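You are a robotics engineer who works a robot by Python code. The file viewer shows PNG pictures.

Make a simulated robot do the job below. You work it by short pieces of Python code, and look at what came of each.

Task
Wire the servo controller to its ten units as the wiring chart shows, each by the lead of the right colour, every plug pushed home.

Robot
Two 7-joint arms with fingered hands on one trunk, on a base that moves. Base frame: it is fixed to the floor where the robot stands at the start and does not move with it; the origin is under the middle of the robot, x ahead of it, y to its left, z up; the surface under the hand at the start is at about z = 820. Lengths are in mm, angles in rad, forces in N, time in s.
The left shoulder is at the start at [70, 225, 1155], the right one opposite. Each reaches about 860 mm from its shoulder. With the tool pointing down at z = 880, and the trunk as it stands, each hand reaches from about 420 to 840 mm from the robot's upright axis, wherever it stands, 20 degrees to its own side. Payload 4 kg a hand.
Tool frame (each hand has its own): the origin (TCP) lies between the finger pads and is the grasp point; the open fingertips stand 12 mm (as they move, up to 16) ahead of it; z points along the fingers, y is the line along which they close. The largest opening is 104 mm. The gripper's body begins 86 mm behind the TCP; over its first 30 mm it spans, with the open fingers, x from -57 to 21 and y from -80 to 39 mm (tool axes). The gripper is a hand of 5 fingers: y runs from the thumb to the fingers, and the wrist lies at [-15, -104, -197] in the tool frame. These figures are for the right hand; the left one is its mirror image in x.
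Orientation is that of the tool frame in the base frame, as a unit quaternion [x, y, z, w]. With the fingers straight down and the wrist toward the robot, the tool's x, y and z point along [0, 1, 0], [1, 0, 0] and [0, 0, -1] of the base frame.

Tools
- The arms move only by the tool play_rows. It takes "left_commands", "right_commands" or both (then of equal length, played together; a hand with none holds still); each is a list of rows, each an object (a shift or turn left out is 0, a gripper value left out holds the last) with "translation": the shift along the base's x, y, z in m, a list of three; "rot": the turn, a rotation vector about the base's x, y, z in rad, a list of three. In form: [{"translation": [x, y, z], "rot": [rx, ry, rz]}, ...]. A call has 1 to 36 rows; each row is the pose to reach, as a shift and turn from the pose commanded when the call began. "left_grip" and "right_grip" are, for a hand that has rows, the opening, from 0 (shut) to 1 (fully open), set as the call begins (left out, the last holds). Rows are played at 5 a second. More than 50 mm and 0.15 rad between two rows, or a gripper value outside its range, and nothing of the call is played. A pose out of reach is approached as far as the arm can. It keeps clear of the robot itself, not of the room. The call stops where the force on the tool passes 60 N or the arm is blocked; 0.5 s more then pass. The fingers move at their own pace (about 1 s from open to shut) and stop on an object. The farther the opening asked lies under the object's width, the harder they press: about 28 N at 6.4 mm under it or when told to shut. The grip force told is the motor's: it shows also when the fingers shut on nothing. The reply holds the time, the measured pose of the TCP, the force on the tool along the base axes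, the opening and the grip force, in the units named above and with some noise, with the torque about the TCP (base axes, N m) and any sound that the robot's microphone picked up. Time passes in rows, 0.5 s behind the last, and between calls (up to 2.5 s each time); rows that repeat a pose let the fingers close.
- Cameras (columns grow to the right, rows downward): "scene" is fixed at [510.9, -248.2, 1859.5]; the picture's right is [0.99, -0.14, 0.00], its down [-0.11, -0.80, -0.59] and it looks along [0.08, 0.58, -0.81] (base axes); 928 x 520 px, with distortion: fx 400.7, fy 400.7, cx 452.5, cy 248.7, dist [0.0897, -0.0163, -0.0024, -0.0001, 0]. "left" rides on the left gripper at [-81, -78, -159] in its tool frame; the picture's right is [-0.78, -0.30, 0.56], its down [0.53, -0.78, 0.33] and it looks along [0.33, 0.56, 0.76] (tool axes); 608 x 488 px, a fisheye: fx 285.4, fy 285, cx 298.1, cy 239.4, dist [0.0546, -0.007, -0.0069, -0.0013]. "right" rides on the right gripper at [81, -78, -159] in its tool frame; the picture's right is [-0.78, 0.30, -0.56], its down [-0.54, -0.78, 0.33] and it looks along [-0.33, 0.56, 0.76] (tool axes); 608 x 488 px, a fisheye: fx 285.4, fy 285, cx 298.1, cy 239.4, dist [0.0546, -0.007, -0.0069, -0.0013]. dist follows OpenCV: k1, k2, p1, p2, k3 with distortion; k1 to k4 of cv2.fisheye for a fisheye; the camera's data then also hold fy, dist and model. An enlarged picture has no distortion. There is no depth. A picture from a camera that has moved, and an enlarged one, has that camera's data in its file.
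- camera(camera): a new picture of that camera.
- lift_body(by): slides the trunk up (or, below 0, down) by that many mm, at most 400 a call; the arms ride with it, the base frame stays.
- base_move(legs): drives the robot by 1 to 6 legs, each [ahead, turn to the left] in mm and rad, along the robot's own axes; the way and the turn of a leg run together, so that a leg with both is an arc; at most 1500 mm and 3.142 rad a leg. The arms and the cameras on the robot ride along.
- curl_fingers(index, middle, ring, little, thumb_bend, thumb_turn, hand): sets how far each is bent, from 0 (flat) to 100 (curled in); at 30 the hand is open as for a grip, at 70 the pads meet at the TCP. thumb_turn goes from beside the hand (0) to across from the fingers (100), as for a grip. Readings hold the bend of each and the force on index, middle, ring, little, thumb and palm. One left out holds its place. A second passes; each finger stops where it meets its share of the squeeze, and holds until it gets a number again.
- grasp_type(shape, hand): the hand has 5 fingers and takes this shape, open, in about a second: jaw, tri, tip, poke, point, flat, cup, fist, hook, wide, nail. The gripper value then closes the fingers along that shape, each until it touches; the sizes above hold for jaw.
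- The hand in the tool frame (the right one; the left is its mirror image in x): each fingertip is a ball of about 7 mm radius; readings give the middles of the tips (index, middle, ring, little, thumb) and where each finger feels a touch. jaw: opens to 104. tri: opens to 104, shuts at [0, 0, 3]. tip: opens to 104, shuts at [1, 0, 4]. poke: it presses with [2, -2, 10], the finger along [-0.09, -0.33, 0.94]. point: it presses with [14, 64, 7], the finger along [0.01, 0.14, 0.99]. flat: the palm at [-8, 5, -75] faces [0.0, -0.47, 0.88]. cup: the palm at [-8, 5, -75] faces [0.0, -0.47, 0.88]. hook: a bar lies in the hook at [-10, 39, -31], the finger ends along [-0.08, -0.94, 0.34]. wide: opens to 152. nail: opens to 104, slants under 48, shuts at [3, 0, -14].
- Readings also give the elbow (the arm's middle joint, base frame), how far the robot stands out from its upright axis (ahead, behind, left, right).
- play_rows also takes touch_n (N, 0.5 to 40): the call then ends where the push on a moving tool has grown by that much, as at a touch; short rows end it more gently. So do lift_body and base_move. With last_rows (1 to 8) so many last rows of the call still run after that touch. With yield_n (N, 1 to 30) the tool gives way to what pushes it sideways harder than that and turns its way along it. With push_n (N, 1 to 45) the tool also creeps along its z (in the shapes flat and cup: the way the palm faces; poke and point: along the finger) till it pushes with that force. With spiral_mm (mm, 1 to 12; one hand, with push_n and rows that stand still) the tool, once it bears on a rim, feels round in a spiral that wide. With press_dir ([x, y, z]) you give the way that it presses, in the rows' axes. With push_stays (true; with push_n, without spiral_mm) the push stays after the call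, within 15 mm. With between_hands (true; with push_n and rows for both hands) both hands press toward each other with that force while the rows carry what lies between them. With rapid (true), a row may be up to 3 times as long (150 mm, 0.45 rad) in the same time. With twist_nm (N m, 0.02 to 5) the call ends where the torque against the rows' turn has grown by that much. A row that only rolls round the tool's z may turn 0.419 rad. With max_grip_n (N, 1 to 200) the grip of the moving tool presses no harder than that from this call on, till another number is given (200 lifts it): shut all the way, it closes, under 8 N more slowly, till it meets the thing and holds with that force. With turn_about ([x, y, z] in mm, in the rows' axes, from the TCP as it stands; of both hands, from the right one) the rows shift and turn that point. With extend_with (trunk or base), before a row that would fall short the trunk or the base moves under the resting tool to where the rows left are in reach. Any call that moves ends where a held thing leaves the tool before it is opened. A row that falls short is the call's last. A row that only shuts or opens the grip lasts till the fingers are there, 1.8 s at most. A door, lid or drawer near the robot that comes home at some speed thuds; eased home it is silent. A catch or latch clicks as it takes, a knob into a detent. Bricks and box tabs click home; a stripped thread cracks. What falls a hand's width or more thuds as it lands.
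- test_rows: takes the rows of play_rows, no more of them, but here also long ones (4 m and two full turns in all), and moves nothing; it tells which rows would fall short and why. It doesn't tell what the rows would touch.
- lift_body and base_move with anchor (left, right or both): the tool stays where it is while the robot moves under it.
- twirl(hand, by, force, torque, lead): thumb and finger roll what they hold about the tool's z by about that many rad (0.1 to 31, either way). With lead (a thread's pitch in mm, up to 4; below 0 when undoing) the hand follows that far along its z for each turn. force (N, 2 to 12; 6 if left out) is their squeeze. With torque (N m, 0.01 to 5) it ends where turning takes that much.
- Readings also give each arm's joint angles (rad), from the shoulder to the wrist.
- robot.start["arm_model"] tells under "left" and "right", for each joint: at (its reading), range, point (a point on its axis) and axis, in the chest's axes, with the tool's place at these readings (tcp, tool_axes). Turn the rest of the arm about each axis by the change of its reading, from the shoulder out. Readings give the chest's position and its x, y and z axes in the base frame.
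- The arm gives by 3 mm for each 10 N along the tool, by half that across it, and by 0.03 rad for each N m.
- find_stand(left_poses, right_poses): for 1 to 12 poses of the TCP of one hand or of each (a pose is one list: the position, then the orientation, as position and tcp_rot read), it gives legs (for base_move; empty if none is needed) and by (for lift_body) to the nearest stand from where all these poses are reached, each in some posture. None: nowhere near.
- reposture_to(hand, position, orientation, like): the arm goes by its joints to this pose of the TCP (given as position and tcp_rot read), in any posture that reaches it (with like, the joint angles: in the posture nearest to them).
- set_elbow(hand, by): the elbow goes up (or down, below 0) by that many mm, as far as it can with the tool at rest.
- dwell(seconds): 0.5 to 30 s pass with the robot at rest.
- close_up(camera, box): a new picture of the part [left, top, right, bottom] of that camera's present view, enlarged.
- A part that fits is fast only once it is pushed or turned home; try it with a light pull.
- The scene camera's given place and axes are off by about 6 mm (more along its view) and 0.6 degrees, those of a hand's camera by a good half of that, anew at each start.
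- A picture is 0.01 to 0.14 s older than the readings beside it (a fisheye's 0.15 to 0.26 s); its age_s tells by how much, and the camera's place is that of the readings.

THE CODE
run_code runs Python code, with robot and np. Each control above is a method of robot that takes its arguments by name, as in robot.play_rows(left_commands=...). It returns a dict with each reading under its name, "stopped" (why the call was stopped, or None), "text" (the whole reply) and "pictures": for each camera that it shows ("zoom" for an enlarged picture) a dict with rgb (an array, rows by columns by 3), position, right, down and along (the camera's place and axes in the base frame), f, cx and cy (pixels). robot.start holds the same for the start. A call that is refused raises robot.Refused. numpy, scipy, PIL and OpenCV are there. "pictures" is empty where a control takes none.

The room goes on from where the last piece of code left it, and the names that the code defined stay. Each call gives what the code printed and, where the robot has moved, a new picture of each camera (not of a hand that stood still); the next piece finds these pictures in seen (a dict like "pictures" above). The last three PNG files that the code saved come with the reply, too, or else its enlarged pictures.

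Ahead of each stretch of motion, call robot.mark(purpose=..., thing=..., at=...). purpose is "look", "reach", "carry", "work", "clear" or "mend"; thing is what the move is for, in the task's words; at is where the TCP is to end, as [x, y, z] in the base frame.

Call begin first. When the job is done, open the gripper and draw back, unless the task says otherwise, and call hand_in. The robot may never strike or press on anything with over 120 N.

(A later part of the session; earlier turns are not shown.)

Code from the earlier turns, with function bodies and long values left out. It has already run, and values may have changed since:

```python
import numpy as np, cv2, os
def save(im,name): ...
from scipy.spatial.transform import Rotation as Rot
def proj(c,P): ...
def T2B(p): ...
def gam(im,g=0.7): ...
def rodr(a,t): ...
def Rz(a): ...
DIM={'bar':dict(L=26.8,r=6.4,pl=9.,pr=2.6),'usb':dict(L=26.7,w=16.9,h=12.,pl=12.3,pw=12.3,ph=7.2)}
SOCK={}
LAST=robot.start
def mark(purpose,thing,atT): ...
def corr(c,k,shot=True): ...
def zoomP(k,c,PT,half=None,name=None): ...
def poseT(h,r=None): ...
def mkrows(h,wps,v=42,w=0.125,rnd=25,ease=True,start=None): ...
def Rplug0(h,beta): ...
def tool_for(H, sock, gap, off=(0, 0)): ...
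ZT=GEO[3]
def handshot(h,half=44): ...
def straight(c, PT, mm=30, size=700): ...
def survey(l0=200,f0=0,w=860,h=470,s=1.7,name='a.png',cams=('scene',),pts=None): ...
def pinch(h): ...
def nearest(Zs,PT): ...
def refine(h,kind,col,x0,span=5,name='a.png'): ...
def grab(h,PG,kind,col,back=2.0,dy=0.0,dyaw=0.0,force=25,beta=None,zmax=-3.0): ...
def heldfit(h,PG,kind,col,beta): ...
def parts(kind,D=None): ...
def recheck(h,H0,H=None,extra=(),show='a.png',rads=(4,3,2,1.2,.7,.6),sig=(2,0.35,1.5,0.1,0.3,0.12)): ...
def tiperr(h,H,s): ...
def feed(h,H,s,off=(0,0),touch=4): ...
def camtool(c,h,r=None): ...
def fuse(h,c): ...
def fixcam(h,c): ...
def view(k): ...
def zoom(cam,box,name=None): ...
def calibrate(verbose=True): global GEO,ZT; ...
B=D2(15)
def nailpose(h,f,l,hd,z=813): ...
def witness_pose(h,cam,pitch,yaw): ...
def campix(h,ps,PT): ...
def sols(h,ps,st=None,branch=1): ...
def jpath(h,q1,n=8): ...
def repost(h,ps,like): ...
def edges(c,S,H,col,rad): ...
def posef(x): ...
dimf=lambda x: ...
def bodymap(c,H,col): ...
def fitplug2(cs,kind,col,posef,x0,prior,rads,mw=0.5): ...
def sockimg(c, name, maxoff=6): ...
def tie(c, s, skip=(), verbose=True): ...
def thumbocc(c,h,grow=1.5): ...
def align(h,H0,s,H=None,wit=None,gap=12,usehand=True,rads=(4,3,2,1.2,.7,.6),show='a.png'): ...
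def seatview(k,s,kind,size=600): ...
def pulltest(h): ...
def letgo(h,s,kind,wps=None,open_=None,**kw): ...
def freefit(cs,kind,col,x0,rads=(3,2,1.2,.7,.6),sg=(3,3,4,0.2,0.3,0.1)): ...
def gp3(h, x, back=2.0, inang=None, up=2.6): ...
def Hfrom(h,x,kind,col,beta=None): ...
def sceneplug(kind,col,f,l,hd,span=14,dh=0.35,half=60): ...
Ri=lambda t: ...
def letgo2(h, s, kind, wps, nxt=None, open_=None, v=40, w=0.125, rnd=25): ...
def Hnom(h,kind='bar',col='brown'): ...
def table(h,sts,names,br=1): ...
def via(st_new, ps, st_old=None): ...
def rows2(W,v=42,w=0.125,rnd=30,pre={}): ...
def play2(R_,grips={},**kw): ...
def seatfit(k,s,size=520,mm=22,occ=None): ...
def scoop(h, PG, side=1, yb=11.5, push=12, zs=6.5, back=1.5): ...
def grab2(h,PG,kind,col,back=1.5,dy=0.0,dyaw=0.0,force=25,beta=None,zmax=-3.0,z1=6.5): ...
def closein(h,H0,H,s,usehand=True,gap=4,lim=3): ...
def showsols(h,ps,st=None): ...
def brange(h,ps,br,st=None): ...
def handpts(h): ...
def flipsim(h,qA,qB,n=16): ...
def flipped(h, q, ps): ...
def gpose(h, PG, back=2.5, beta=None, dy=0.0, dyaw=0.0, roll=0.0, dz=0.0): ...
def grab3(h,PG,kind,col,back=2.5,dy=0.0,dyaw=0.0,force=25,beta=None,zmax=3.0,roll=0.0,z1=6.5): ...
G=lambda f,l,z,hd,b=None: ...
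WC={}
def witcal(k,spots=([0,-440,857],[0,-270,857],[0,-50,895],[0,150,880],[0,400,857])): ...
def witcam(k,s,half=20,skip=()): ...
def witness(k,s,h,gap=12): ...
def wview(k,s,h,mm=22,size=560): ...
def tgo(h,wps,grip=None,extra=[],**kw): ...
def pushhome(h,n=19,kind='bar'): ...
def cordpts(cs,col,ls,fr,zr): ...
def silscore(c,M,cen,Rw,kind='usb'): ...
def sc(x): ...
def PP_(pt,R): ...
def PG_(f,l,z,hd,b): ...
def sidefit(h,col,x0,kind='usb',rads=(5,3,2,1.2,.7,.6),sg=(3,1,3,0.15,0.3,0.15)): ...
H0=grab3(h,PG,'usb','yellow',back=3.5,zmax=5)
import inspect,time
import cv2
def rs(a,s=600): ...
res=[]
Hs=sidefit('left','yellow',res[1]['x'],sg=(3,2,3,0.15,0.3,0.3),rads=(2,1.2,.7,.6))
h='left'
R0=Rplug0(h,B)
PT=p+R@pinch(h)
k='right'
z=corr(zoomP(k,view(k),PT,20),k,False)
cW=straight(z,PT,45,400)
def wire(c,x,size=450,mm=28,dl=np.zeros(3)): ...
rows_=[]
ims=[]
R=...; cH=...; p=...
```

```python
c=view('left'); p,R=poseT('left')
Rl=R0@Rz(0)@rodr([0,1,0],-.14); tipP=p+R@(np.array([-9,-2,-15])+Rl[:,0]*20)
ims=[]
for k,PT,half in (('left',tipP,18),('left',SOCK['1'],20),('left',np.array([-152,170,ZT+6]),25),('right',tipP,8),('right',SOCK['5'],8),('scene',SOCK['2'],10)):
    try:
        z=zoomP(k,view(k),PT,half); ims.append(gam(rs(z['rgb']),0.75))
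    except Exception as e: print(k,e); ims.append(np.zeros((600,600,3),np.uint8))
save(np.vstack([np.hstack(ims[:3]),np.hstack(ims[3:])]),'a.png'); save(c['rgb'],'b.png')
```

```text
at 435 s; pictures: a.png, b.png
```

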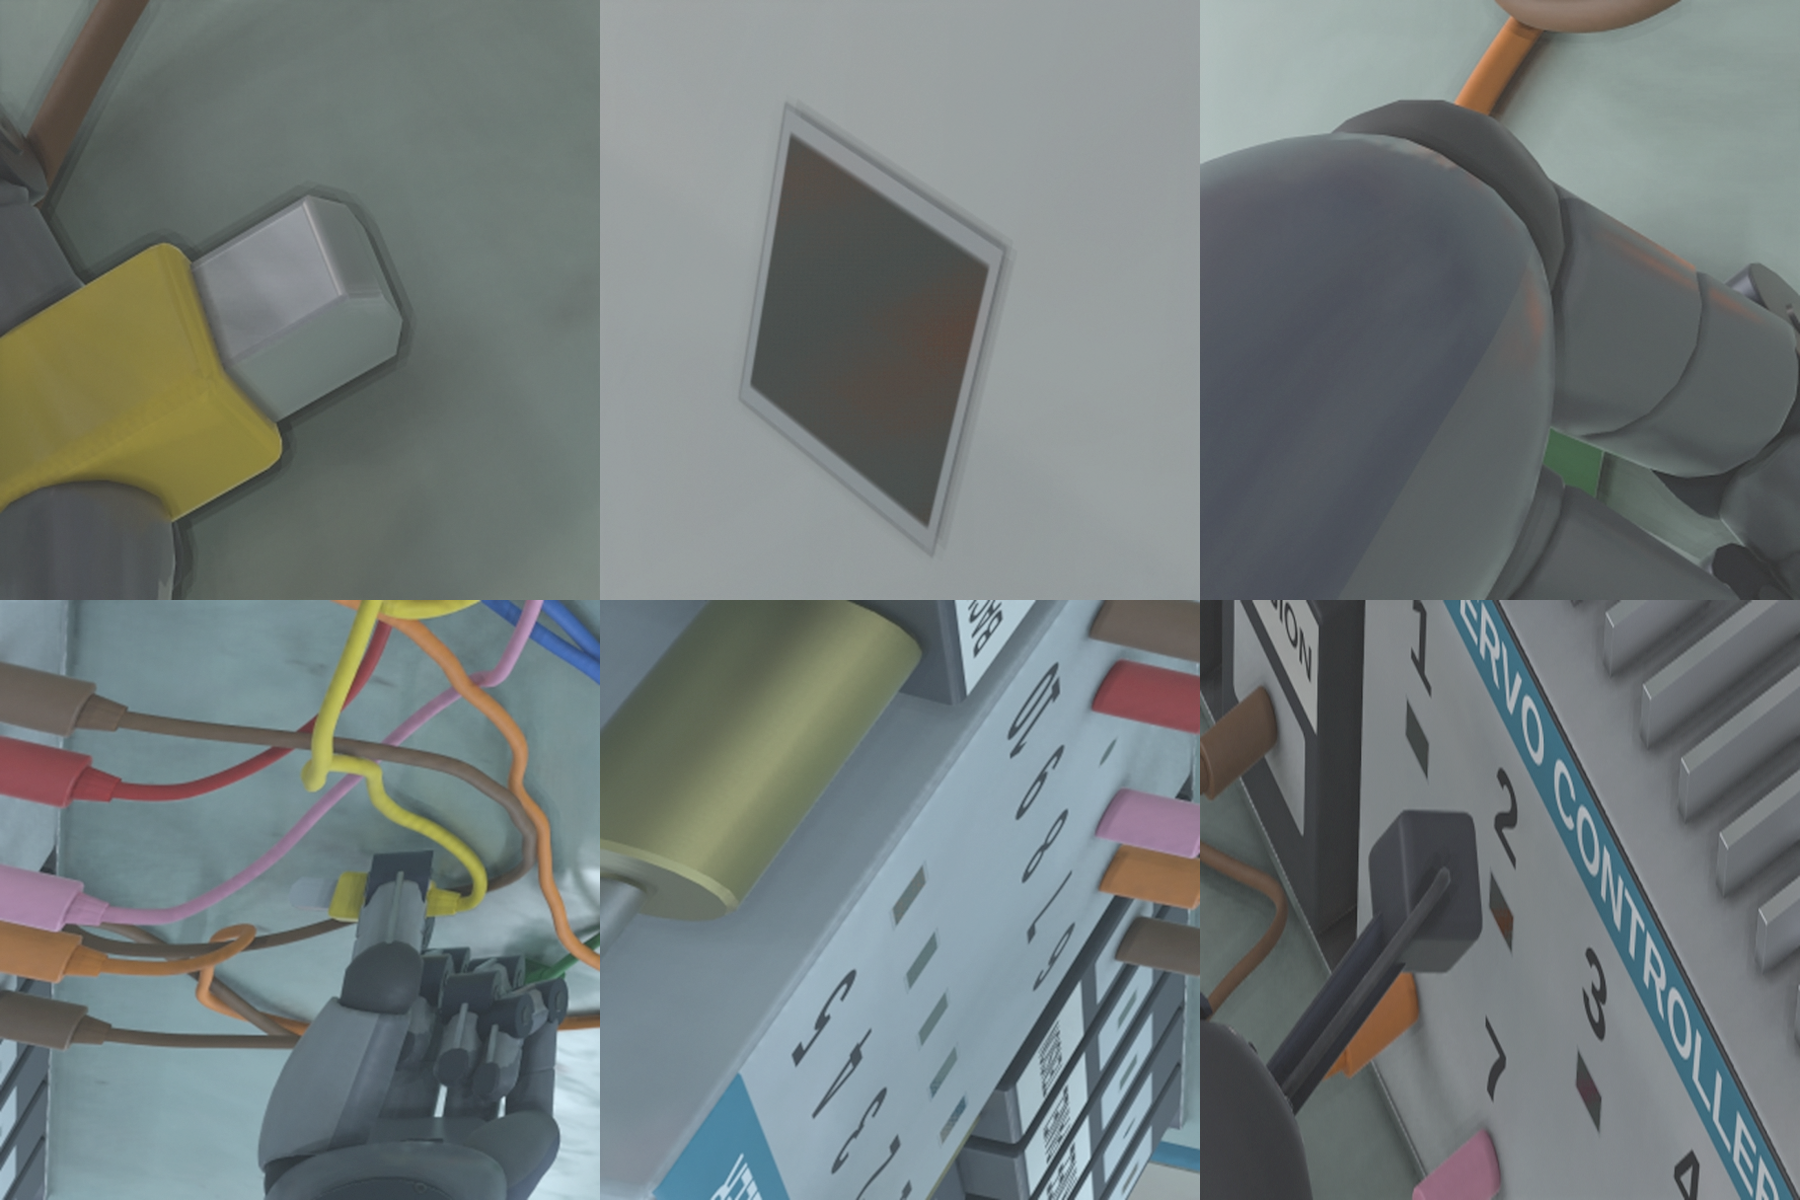

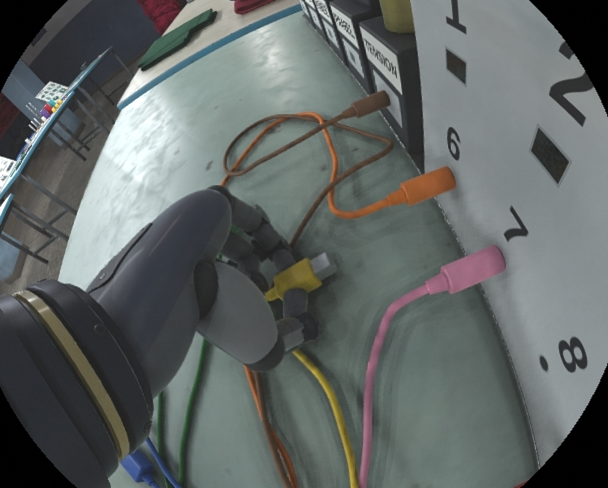

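```python
x0=np.r_[-7.5,-1,-12.5,np.radians([1,-7,-17])]
H0=dict(x=x0,c=x0[:3],R=R0@Rz(x0[3])@rodr([0,1,0],x0[4])@rodr([1,0,0],x0[5]),kind='usb',col='yellow',beta=B)
Pt,Rt=tool_for(H0,'1',18); p,R=poseT(h); print(Pt,Rt.round(2),LAST['left_joint angles'] if 'left_joint angles' in LAST else [k for k in LAST if 'left' in k])
from scipy.spatial.transform import Slerp
def Rmix(Ra,Rb,t): return Ra@Rot.from_rotvec(Rot.from_matrix(Ra.T@Rb).as_rotvec()*t).as_matrix()
wps=[(p+[0,0,30],R),(Pt+[-25,-5,-10],Rmix(R,Rt,.85)),(Pt,Rt)]
for w_ in (wps,wps+[tool_for(H0,'1',-13)]):
    print(robot.test_rows(left_commands=mkrows(h,w_,v=25,w=0.1))['text'][:600])
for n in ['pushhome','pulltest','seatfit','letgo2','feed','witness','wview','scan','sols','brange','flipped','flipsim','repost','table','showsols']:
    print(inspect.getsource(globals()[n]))
```

```text
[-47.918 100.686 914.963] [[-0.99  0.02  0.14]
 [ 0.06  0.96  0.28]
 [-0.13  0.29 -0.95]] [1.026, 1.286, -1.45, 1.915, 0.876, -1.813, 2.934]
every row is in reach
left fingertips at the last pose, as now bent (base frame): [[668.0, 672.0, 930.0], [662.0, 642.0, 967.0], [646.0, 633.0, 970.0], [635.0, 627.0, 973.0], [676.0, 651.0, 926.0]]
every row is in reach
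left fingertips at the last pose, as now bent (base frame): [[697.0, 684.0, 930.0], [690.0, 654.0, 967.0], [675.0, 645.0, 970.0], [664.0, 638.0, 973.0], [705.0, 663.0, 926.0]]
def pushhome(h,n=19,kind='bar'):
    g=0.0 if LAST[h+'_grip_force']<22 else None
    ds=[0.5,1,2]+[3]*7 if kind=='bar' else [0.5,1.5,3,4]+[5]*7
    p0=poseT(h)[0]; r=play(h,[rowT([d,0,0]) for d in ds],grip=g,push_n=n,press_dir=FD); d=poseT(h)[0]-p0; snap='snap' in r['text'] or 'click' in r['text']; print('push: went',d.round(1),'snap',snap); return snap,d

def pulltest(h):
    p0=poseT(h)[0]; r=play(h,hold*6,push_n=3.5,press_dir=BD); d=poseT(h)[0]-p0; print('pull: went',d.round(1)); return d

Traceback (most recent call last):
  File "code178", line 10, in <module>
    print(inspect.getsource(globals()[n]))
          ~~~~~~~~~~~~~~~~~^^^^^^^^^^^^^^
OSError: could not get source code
at 435 s; pictures: scene
```

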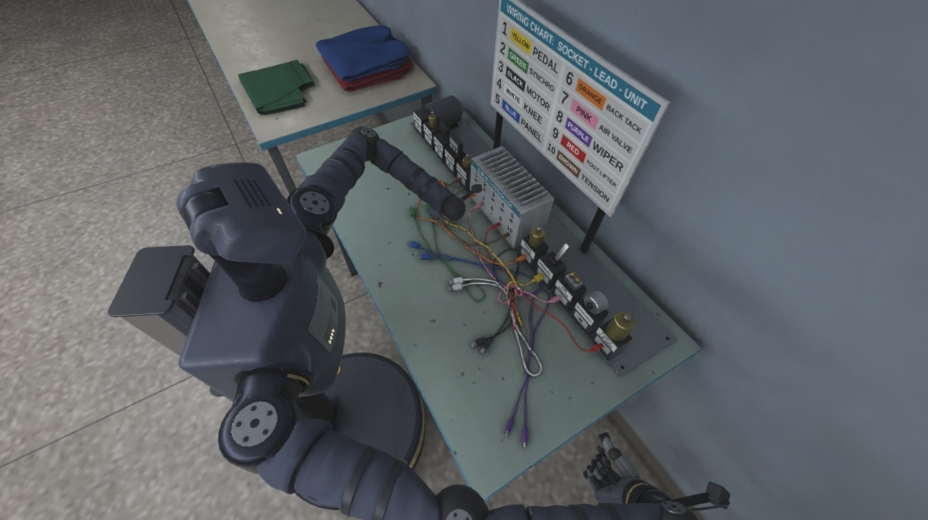

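```python
mark('carry','yellow plug to socket 1',Pt)
r=tgo(h,wps,v=22,w=0.09,rnd=20)
print(LAST['left_fingertips'],LAST['left_touch'],LAST['left_finger forces'])
p,R=poseT(h); cH=handshot(h); cW=witness('right','1',h,18)
save(np.hstack([wire(cH,H0['x'],size=700,mm=26),wire(cW,H0['x'],size=700,mm=36)]),'a.png')
```

```text
t436.5 left at [-46.1 100.6 914.3] F(tab) [-0.1 -0.2 -0.5] open 8.3 grip 25.3 q [ 1.62  1.16 -1.92  1.73  0.94 -2.01  2.58] | stopped: None | left_touch: [[-3.3, 7.5, -14.3], -, -, -, [-3.7, -9.3, -14.9]] ; left joints allow a turn about the tool's z of: [5.236, -0.524]
[[-3.3, 11.3, -13.9], [7.9, -3.8, -58.0], [24.3, -5.4, -64.9], [37.3, -6.0, -70.7], [-3.1, -11.4, -16.1]] [[-3.3, 7.5, -14.3], None, None, None, [-3.7, -9.3, -14.9]] [21.9, 0.1, 0.0, 0.1, 24.2, 0.0]
witness: 4 sockets, shift 0.31
at 437 s; pictures: scene, left, a.png
```

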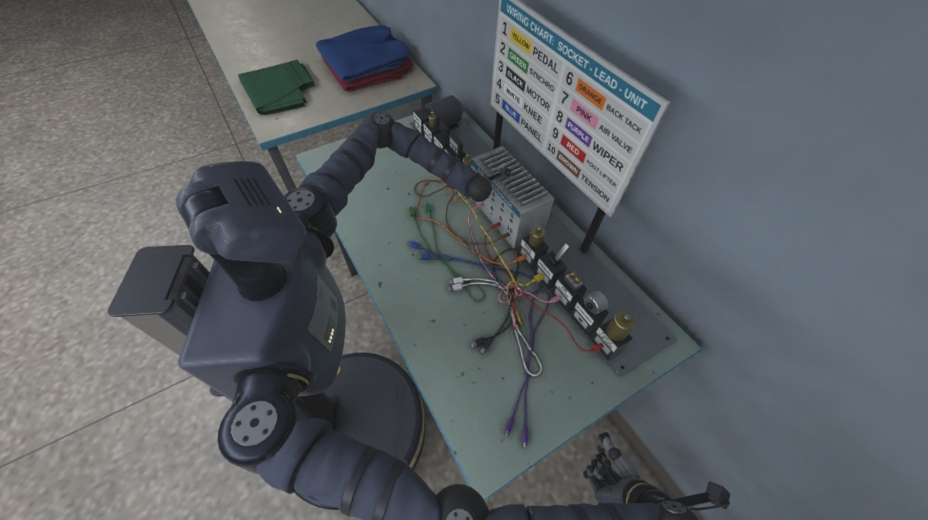

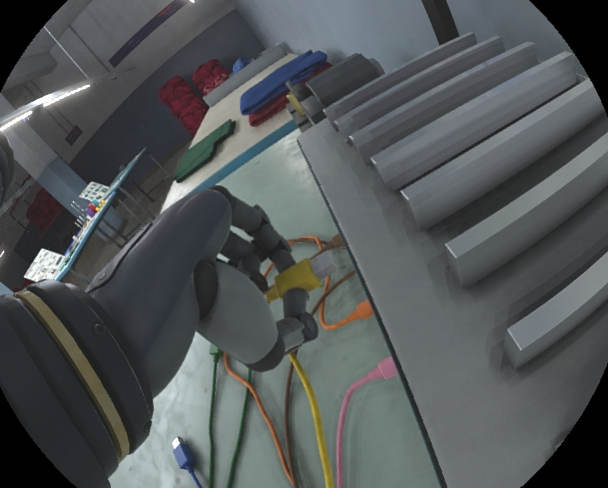

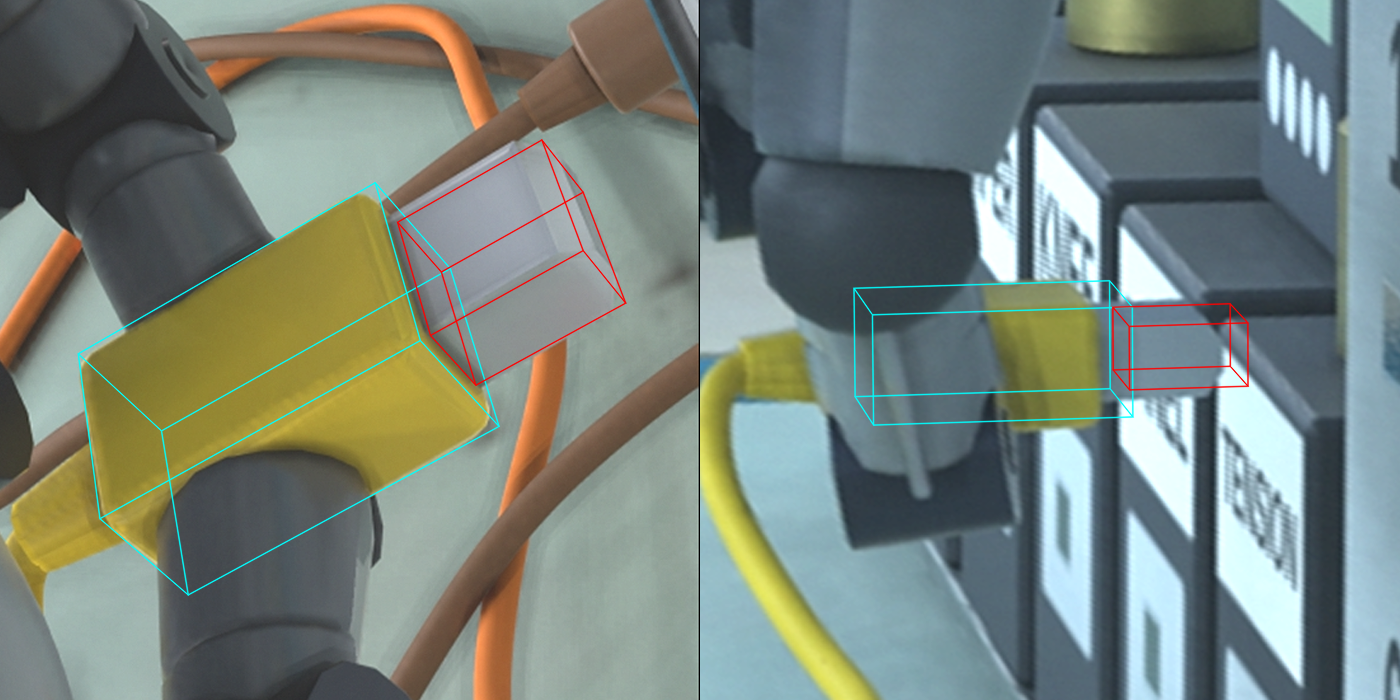

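```python
H=align(h,H0,'1',H0,gap=18,usehand=False)
H=align(h,H0,'1',H,gap=18,usehand=False,rads=(2,1.2,.7,.6))
z=zoomP('scene',view('scene'),SOCK['1']+[-20,0,0],14); save(gam(rs(z['rgb'],700),.7),'b.png')
```

```text
witness: 4 sockets, shift 0.31
in hand [ -6.7  -1.  -12.6] ypr [  0.2  -8.  -16. ] delta [-1.6  0.2 -0.1] sd [0.9 1.3 1. ] [0.6 1.  0.6]
tip depth -19.3 left 0.0 up -1.0 | yaw -0.8 pitch 1.0 roll 0.6
witness: 4 sockets, shift 0.31
in hand [ -6.2  -1.  -12.6] ypr [ -0.2  -8.2 -15.3] delta [-1.1  0.1 -0.1] sd [0.9 1.2 1. ] [0.6 1.  0.6]
tip depth -19.3 left -0.2 up -0.9 | yaw -1.3 pitch 1.1 roll 1.3
at 437 s; pictures: a.png, b.png
```

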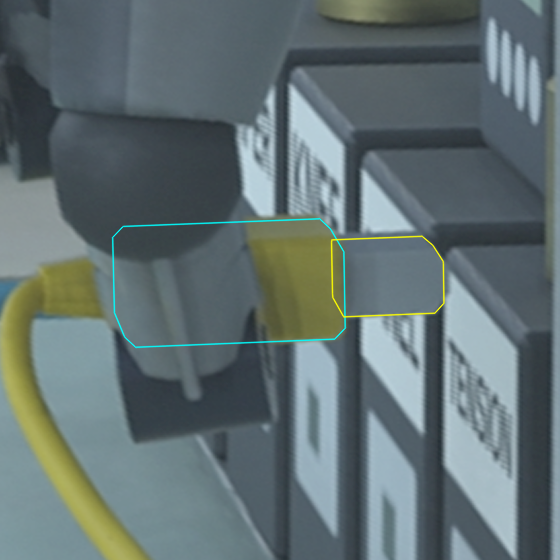

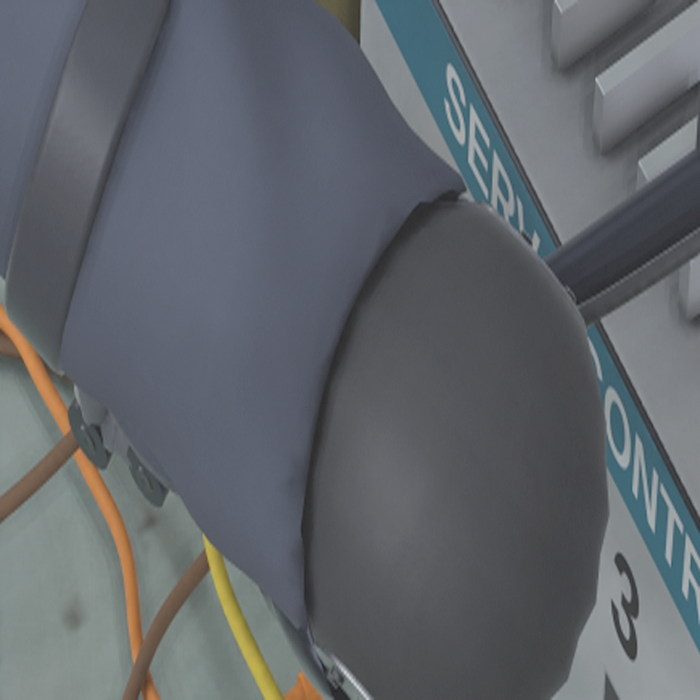

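```python
Pe,Re=tool_for(H,'1',-12.3); pts=Pe+handpts(h)@Re.T; m=pts[:,2]<1012; i=np.argsort(-pts[m,0])[:6]; print(pts[m][i].round(1))
c,ok=witcam('right','1'); z=corr(zoomP('right',view('right'),SOCK['1']+[-30,-20,40],14),'right',False); z['position']=WC['right']['position']; z['right'],z['down'],z['along']=WC['right']['R']
cs_=straight(z,SOCK['1']+[-30,-20,40],100,1000); im=gam(cs_['rgb'],.6).copy()
p,R=poseT(h); adv=Pe[0]-p[0]
for l,cl in ((96,(255,0,0)),(60,(0,255,0)),(20,(0,255,255))):
    q=proj(cs_,T2B(np.array([[0.9-adv,l,900],[0.9-adv,l,993]]))); cv2.line(im,tuple(q[0].astype(int)),tuple(q[1].astype(int)),cl,1)
save(im,'a.png'); print(adv)
```

```text
[[  9.5 164.5 925.3]
 [  9.5  36.2 890.2]
 [-71.9 167.1 915.9]
 [-72.   38.8 880.8]]
witness: 4 sockets, shift 0.31
31.225116408848283
at 437 s; pictures: a.png
```

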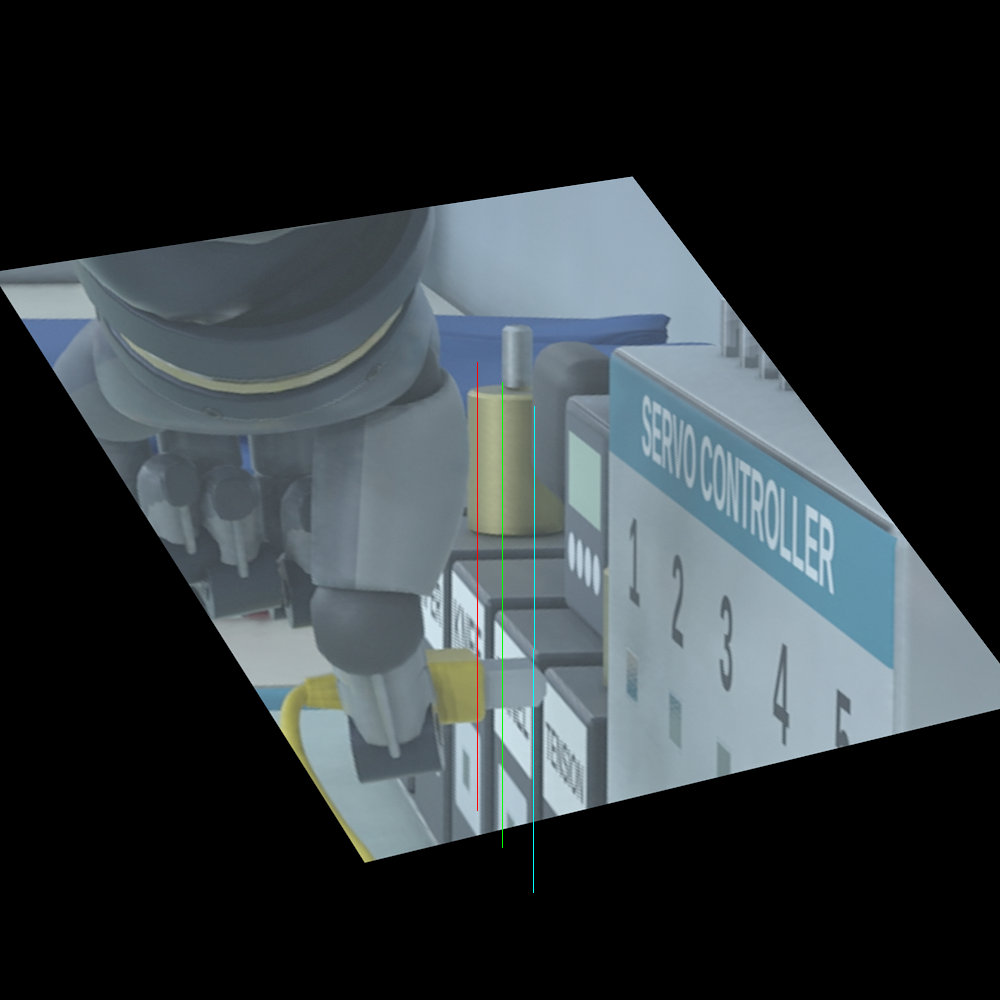

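```python
H=closein(h,H0,H,'1',usehand=False)
```

```text
t437.7 left at [-33.4 101.2 914.6] F(tab) [-0.1 -0.5 -0.4] open 8.3 grip 25.0 q [ 1.61  1.13 -1.9   1.65  0.96 -1.99  2.53] | stopped: None | left_touch: [[-2.3, 7.1, -13.7], -, -, -, [-4.1, -9.8, -14.8]] ; left joints allow a turn about the tool's z of: [5.236, -0.524]
witness: 3 sockets, shift 0.28
in hand [ -6.6  -1.  -12.5] ypr [ -0.1  -9.6 -14.2] delta [ 0.8 -0.3 -0.2] sd [0.9 1.3 0.9] [0.6 1.  0.6]
tip depth -2.3 left 1.3 up -0.3 | yaw -0.4 pitch 1.5 roll 1.5
t439.7 left at [-27.5  97.6 914.8] F(tab) [-0.7  1.  -0.6] open 8.0 grip 24.8 q [ 1.62  1.12 -1.88  1.61  0.99 -1.98  2.49] | stopped: stopped in row 7 (left hand): the force on the tool changed by as much as was asked; the commanded pose now lies on the row's line, as far along as the tool got | left_touch: [[-3.1, 6.6, -14.2], -, -, -, [-3.9, -9.8, -15.8]] ; left joints allow a turn about the tool's z of: [5.061, -0.698] ; stopped in row 7 (left hand): the force on the tool changed by as much as was asked; the commanded pose now lies on the row's line, as far along as the tool got
tip depth 2.9 left -2.4 up -0.5 | yaw -0.1 pitch -0.1 roll -0.5
witness: 3 sockets, shift 0.45
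at 440 s; pictures: scene, left, a.png, b.png
```

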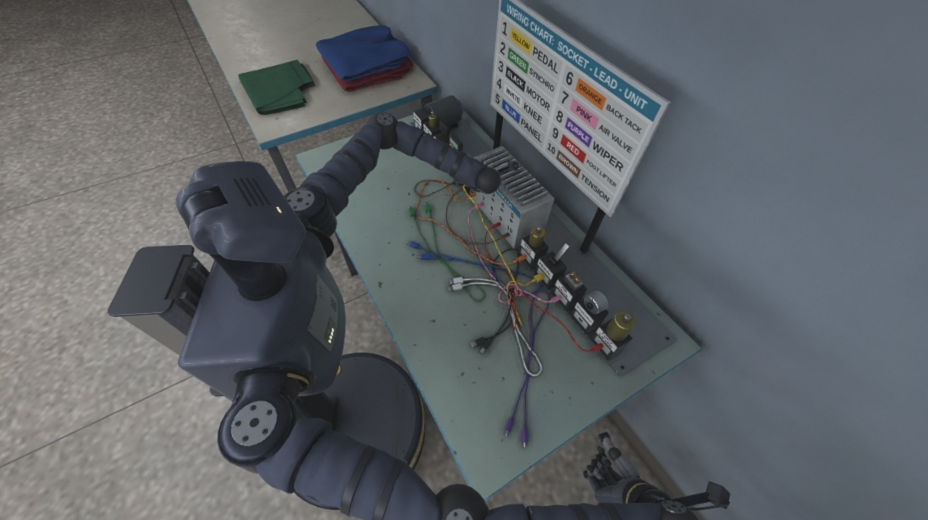

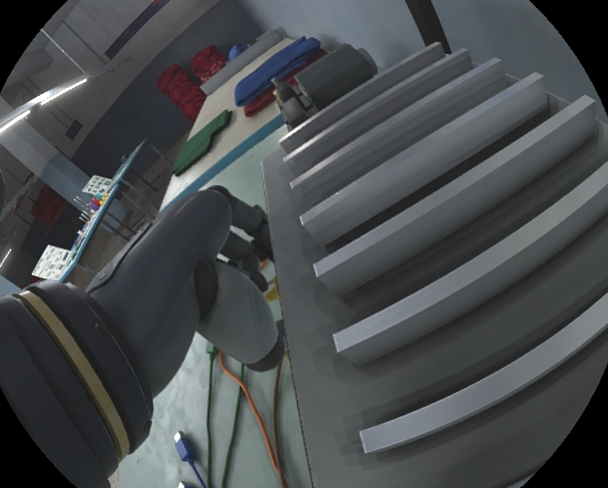

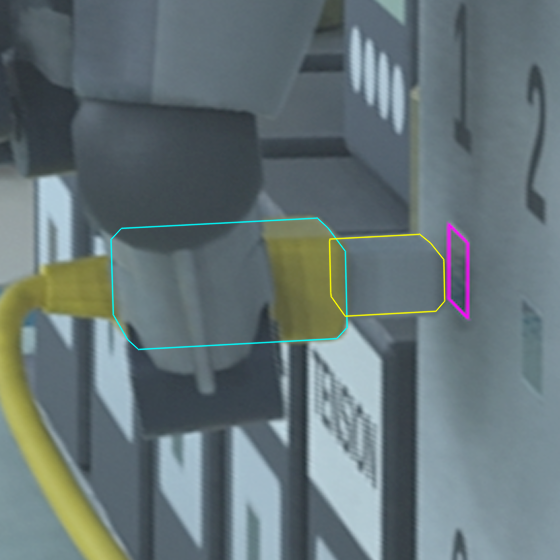

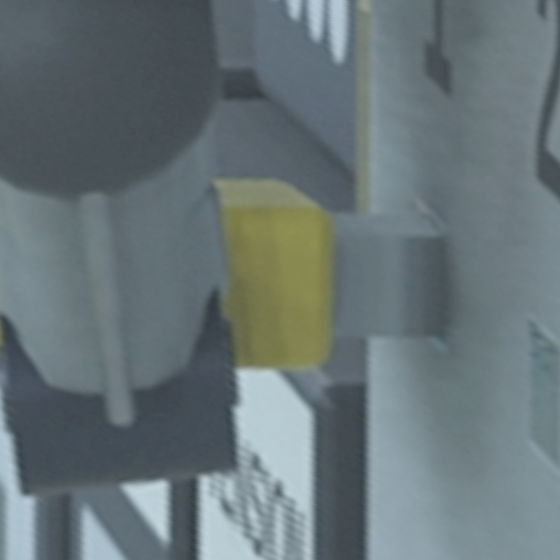

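```python
snap,d=pushhome(h,kind='usb')
if snap:
    pulltest(h)
print(seatfit('right','1',occ=h)); save(wview('right','1',h)['rgb'],'b.png')
```

```text
t442.1 left at [-15.9 100.3 915.2] F(tab) [-15.5   3.1  -2. ] open 7.3 grip 25.2 q [ 1.61  1.09 -1.88  1.53  0.98 -1.96  2.45] | stopped: None | left_mean force: [-12.56, -2.58, -1.31] ; left_touch: [[-3.4, 7.2, -13.1], -, -, -, [-1.9, -8.7, -15.3]] ; right_mean force: [0.14, 0.05, -0.25] ; left joints allow a turn about the tool's z of: [5.061, -0.698] ; heard: snap
push: went [11.7  2.7  0.4] snap True
t443.6 left at [-17.9  99.9 915.1] F(tab) [ 4.   2.4 -0.4] open 7.1 grip 24.8 q [ 1.61  1.11 -1.87  1.57  0.98 -1.97  2.47] | stopped: None | left_mean force: [-1.08, 2.6, -1.3] ; left_touch: [[-2.8, 7.3, -14.6], -, -, -, [-4.0, -10.1, -15.0]] ; right_mean force: [0.25, 0.14, 0.08] ; left joints allow a turn about the tool's z of: [5.061, -0.698]
pull: went [-2.  -0.5 -0.1]
witness: 3 sockets, shift 0.43
1 tied True gap -0.04 dz 0.14 yaw -0.3 droop 1.5 [0.2  0.3  0.19]
[[[ 60  68  76]
  [ 60  68  76]
  [ 59  68  75]
  ...
  [ 75  88  94]
  [ 78  91  97]
  [ 84  97 103]]

 [[ 60  68  76]
  [ 60  68  76]
  [ 60  68  76]
  ...
  [ 75  87  94]
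  [ 77  90  96]
  [ 83  96 102]]

 [[ 60  70  76]
  [ 60  70  76]
  [ 60  70  76]
  ...
  [ 73  87  94]
  [ 76  89  96]
  [ 83  96 102]]

 ...

 [[116 124  97]
  [117 127 107]
  [120 132 117]
  ...
  [134 151 160]
  [134 151 160]
  [134 152 160]]

 [[115 122  92]
  [117 126 104]
  [121 132 116]
  ...
  [135 152 161]
  [135 152 161]
  [135 152 161]]

 [[116 123  91]
  [117 125  99]
  [121 132 113]
  ...
  [136 152 162]
  [136 153 162]
  [135 153 162]]]
witness: 3 sockets, shift 0.43
at 444 s; pictures: scene, left, b.png
```

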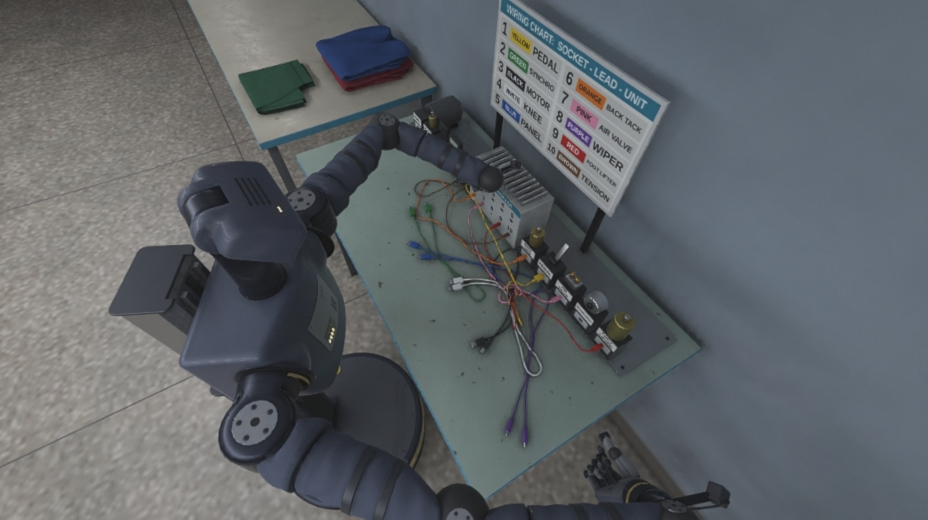

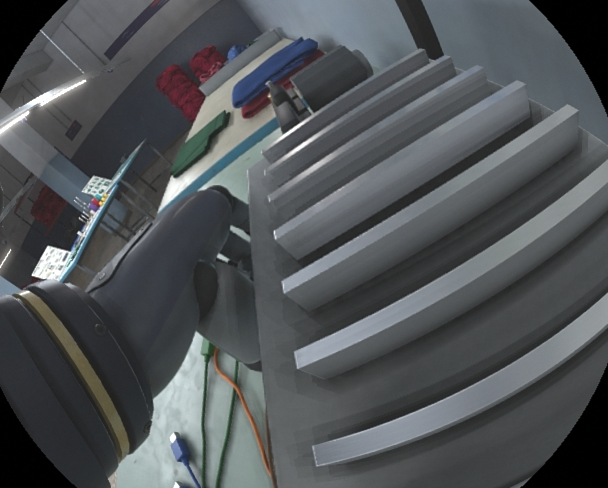

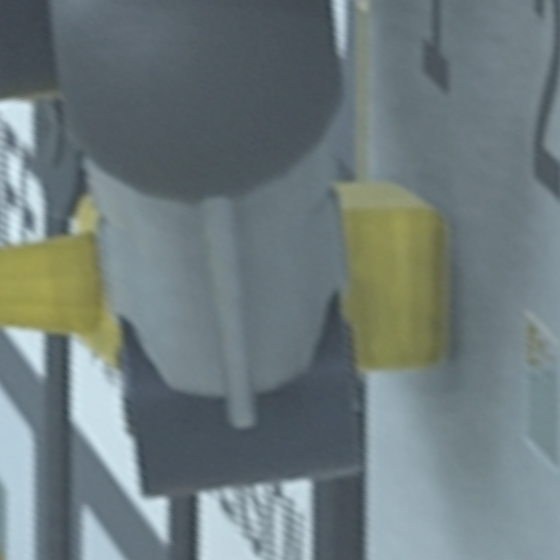

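```python
S=survey(l0=250,f0=20,w=900,h=400,s=2.0,name='a.png')
S2=survey(l0=-90,f0=10,w=420,h=380,s=4.0,name='b.png')
```

```text
at 444 s; pictures: a.png, b.png
```

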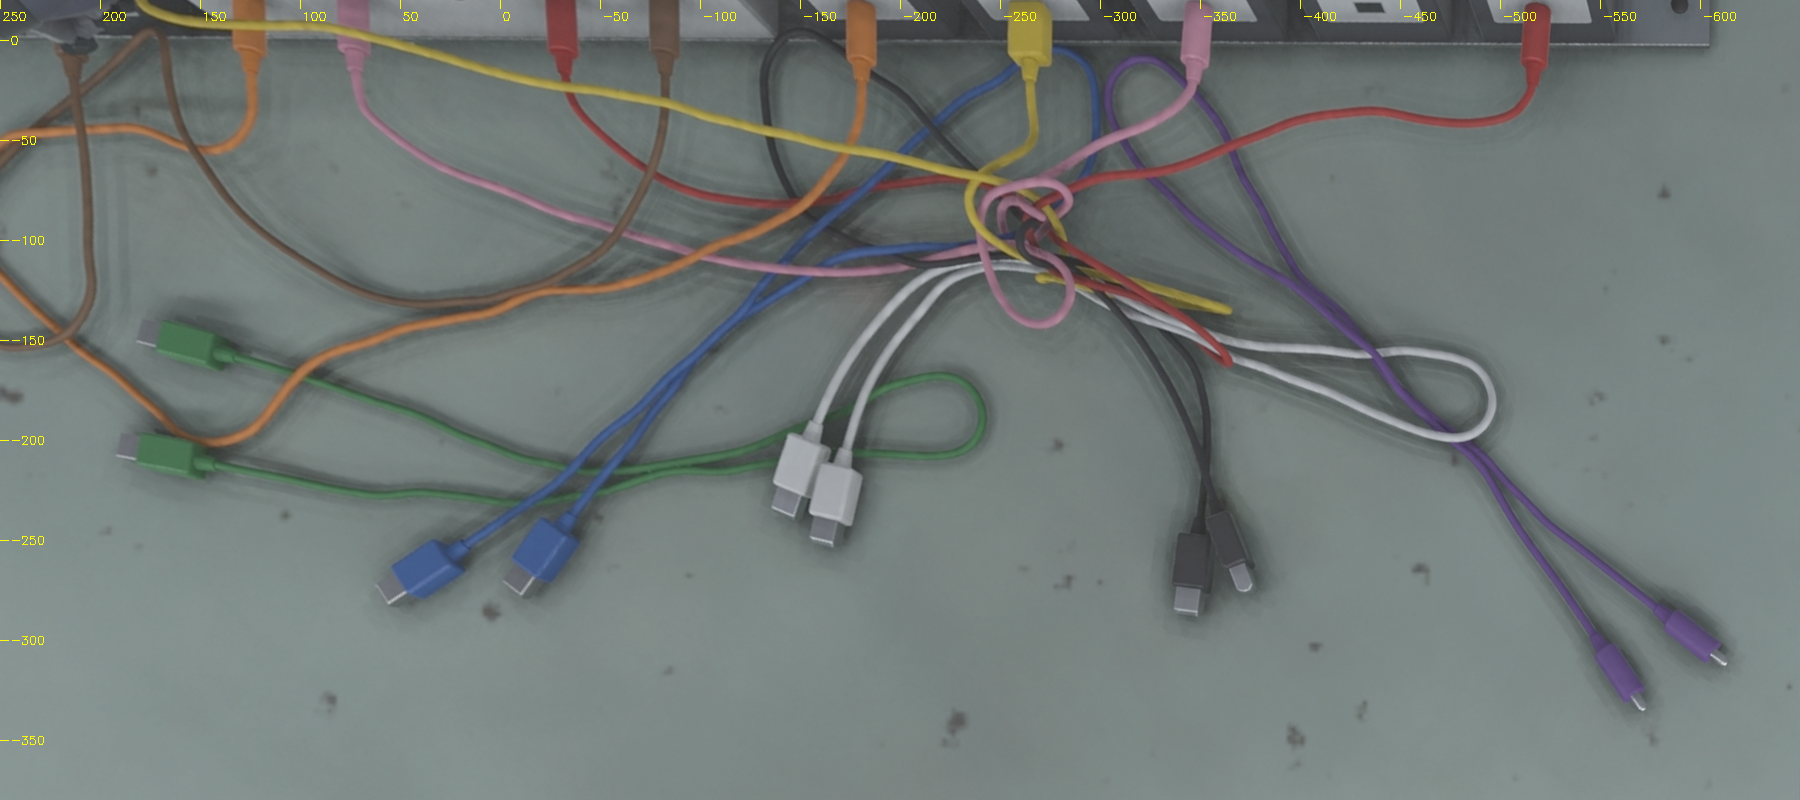

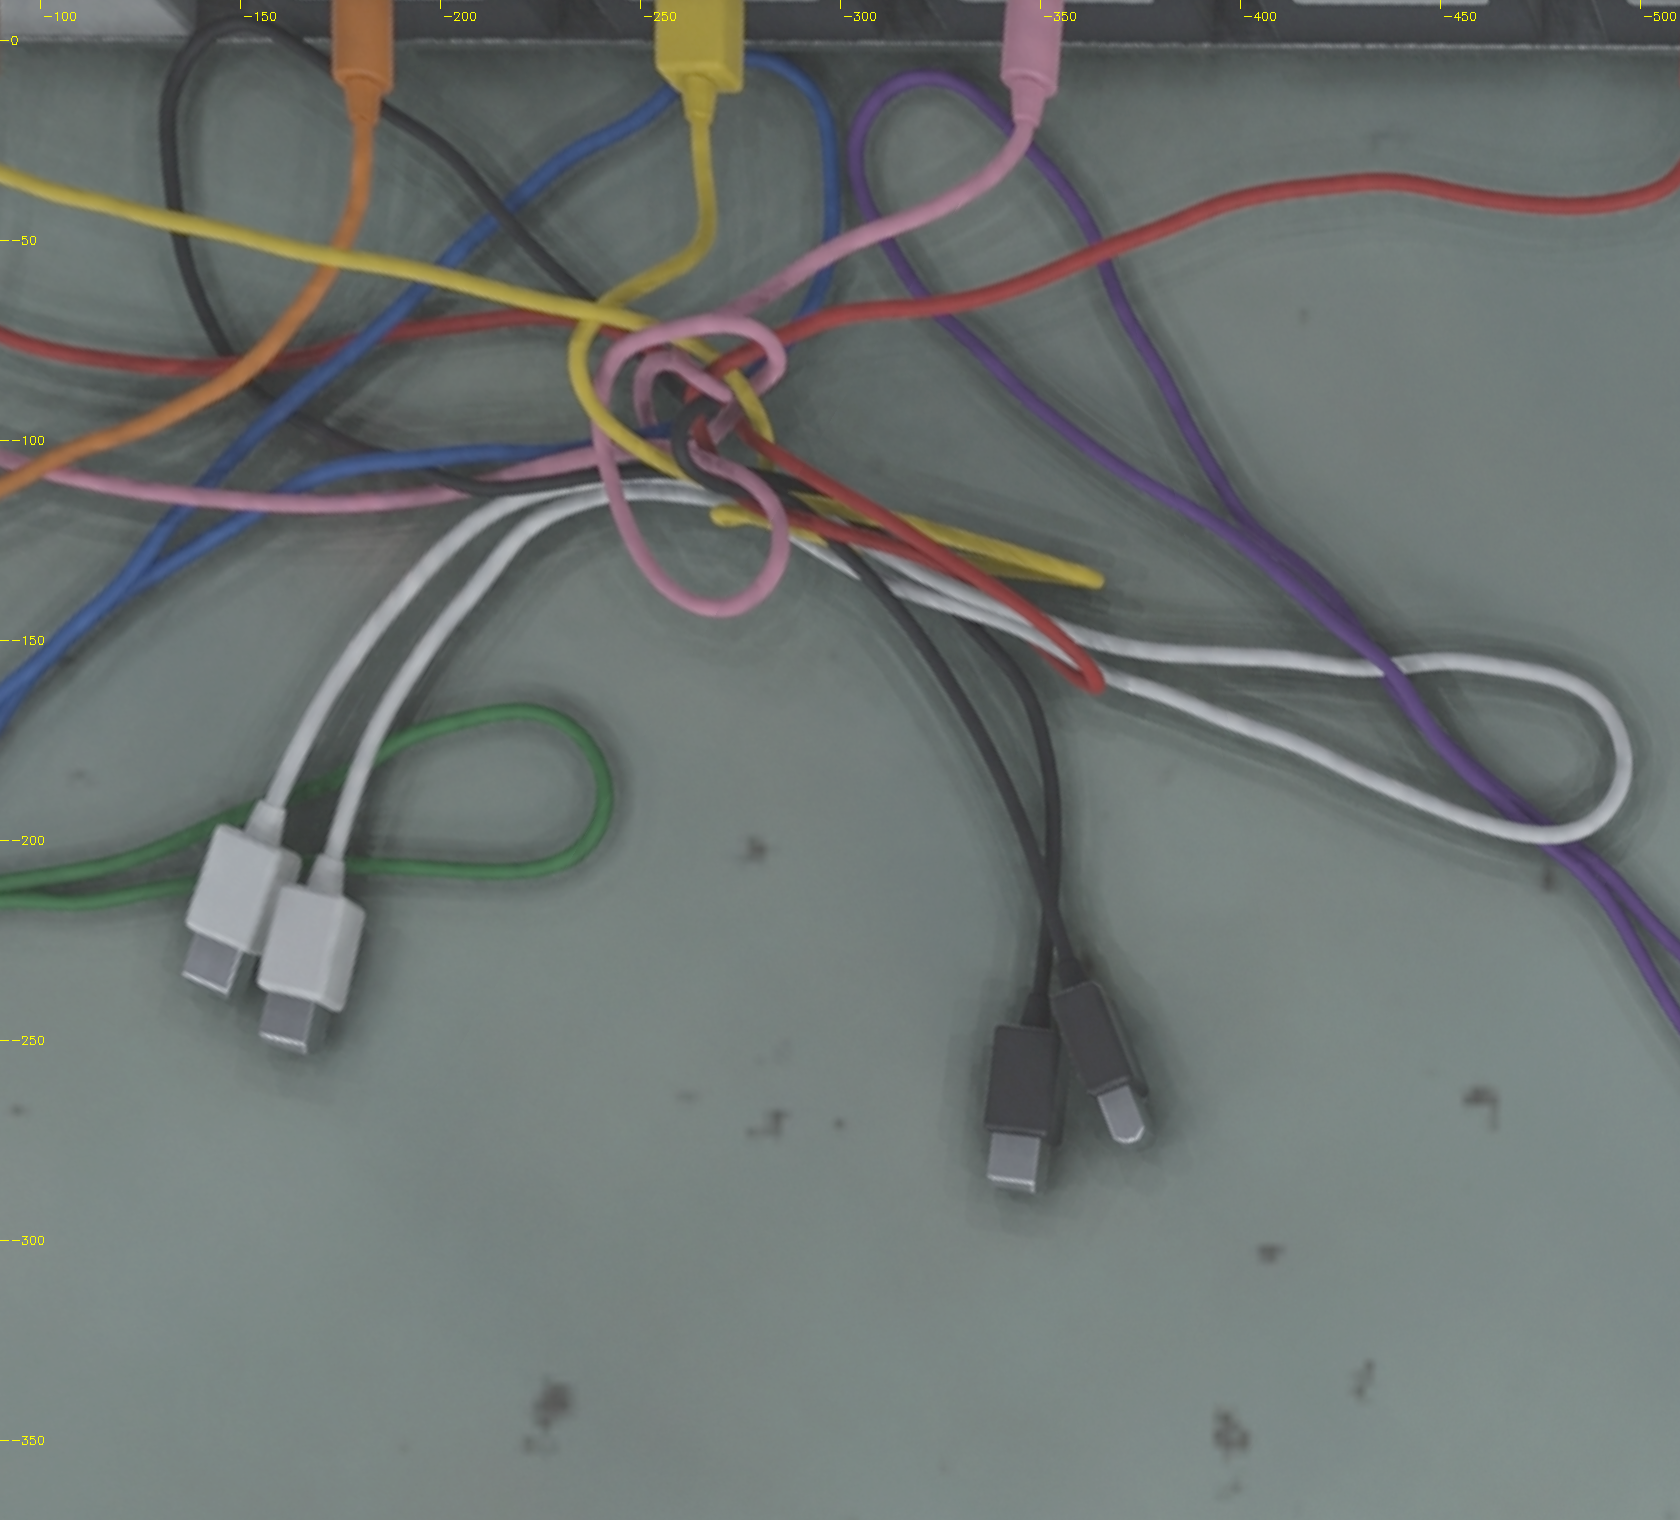

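```python
def big(k,PT,mm,size=900,half=None,g=0.6):
    c0=view(k); cc=corr(c0,k); d=np.linalg.norm(T2B(PT)-cc['position']); half=half or max(10,mm*1.25*cc['f']/d)
    z=corr(zoomP(k,c0,PT,half),k); s=straight(z,PT,mm,size); s['raw']=s['rgb']; s['rgb']=gam(s['rgb'],g).copy(); return s
a=big('scene',[-100,-275,ZT+15],60); b=big('right',[-100,-275,ZT+20],60)
save(np.hstack([a['rgb'],b['rgb']]),'a.png')
a=big('scene',[-175,-450,ZT+5],55); b=big('right',[-175,-450,ZT+5],55)
save(np.hstack([a['rgb'],b['rgb']]),'b.png')
```

```text
at 444 s; pictures: a.png, b.png
```

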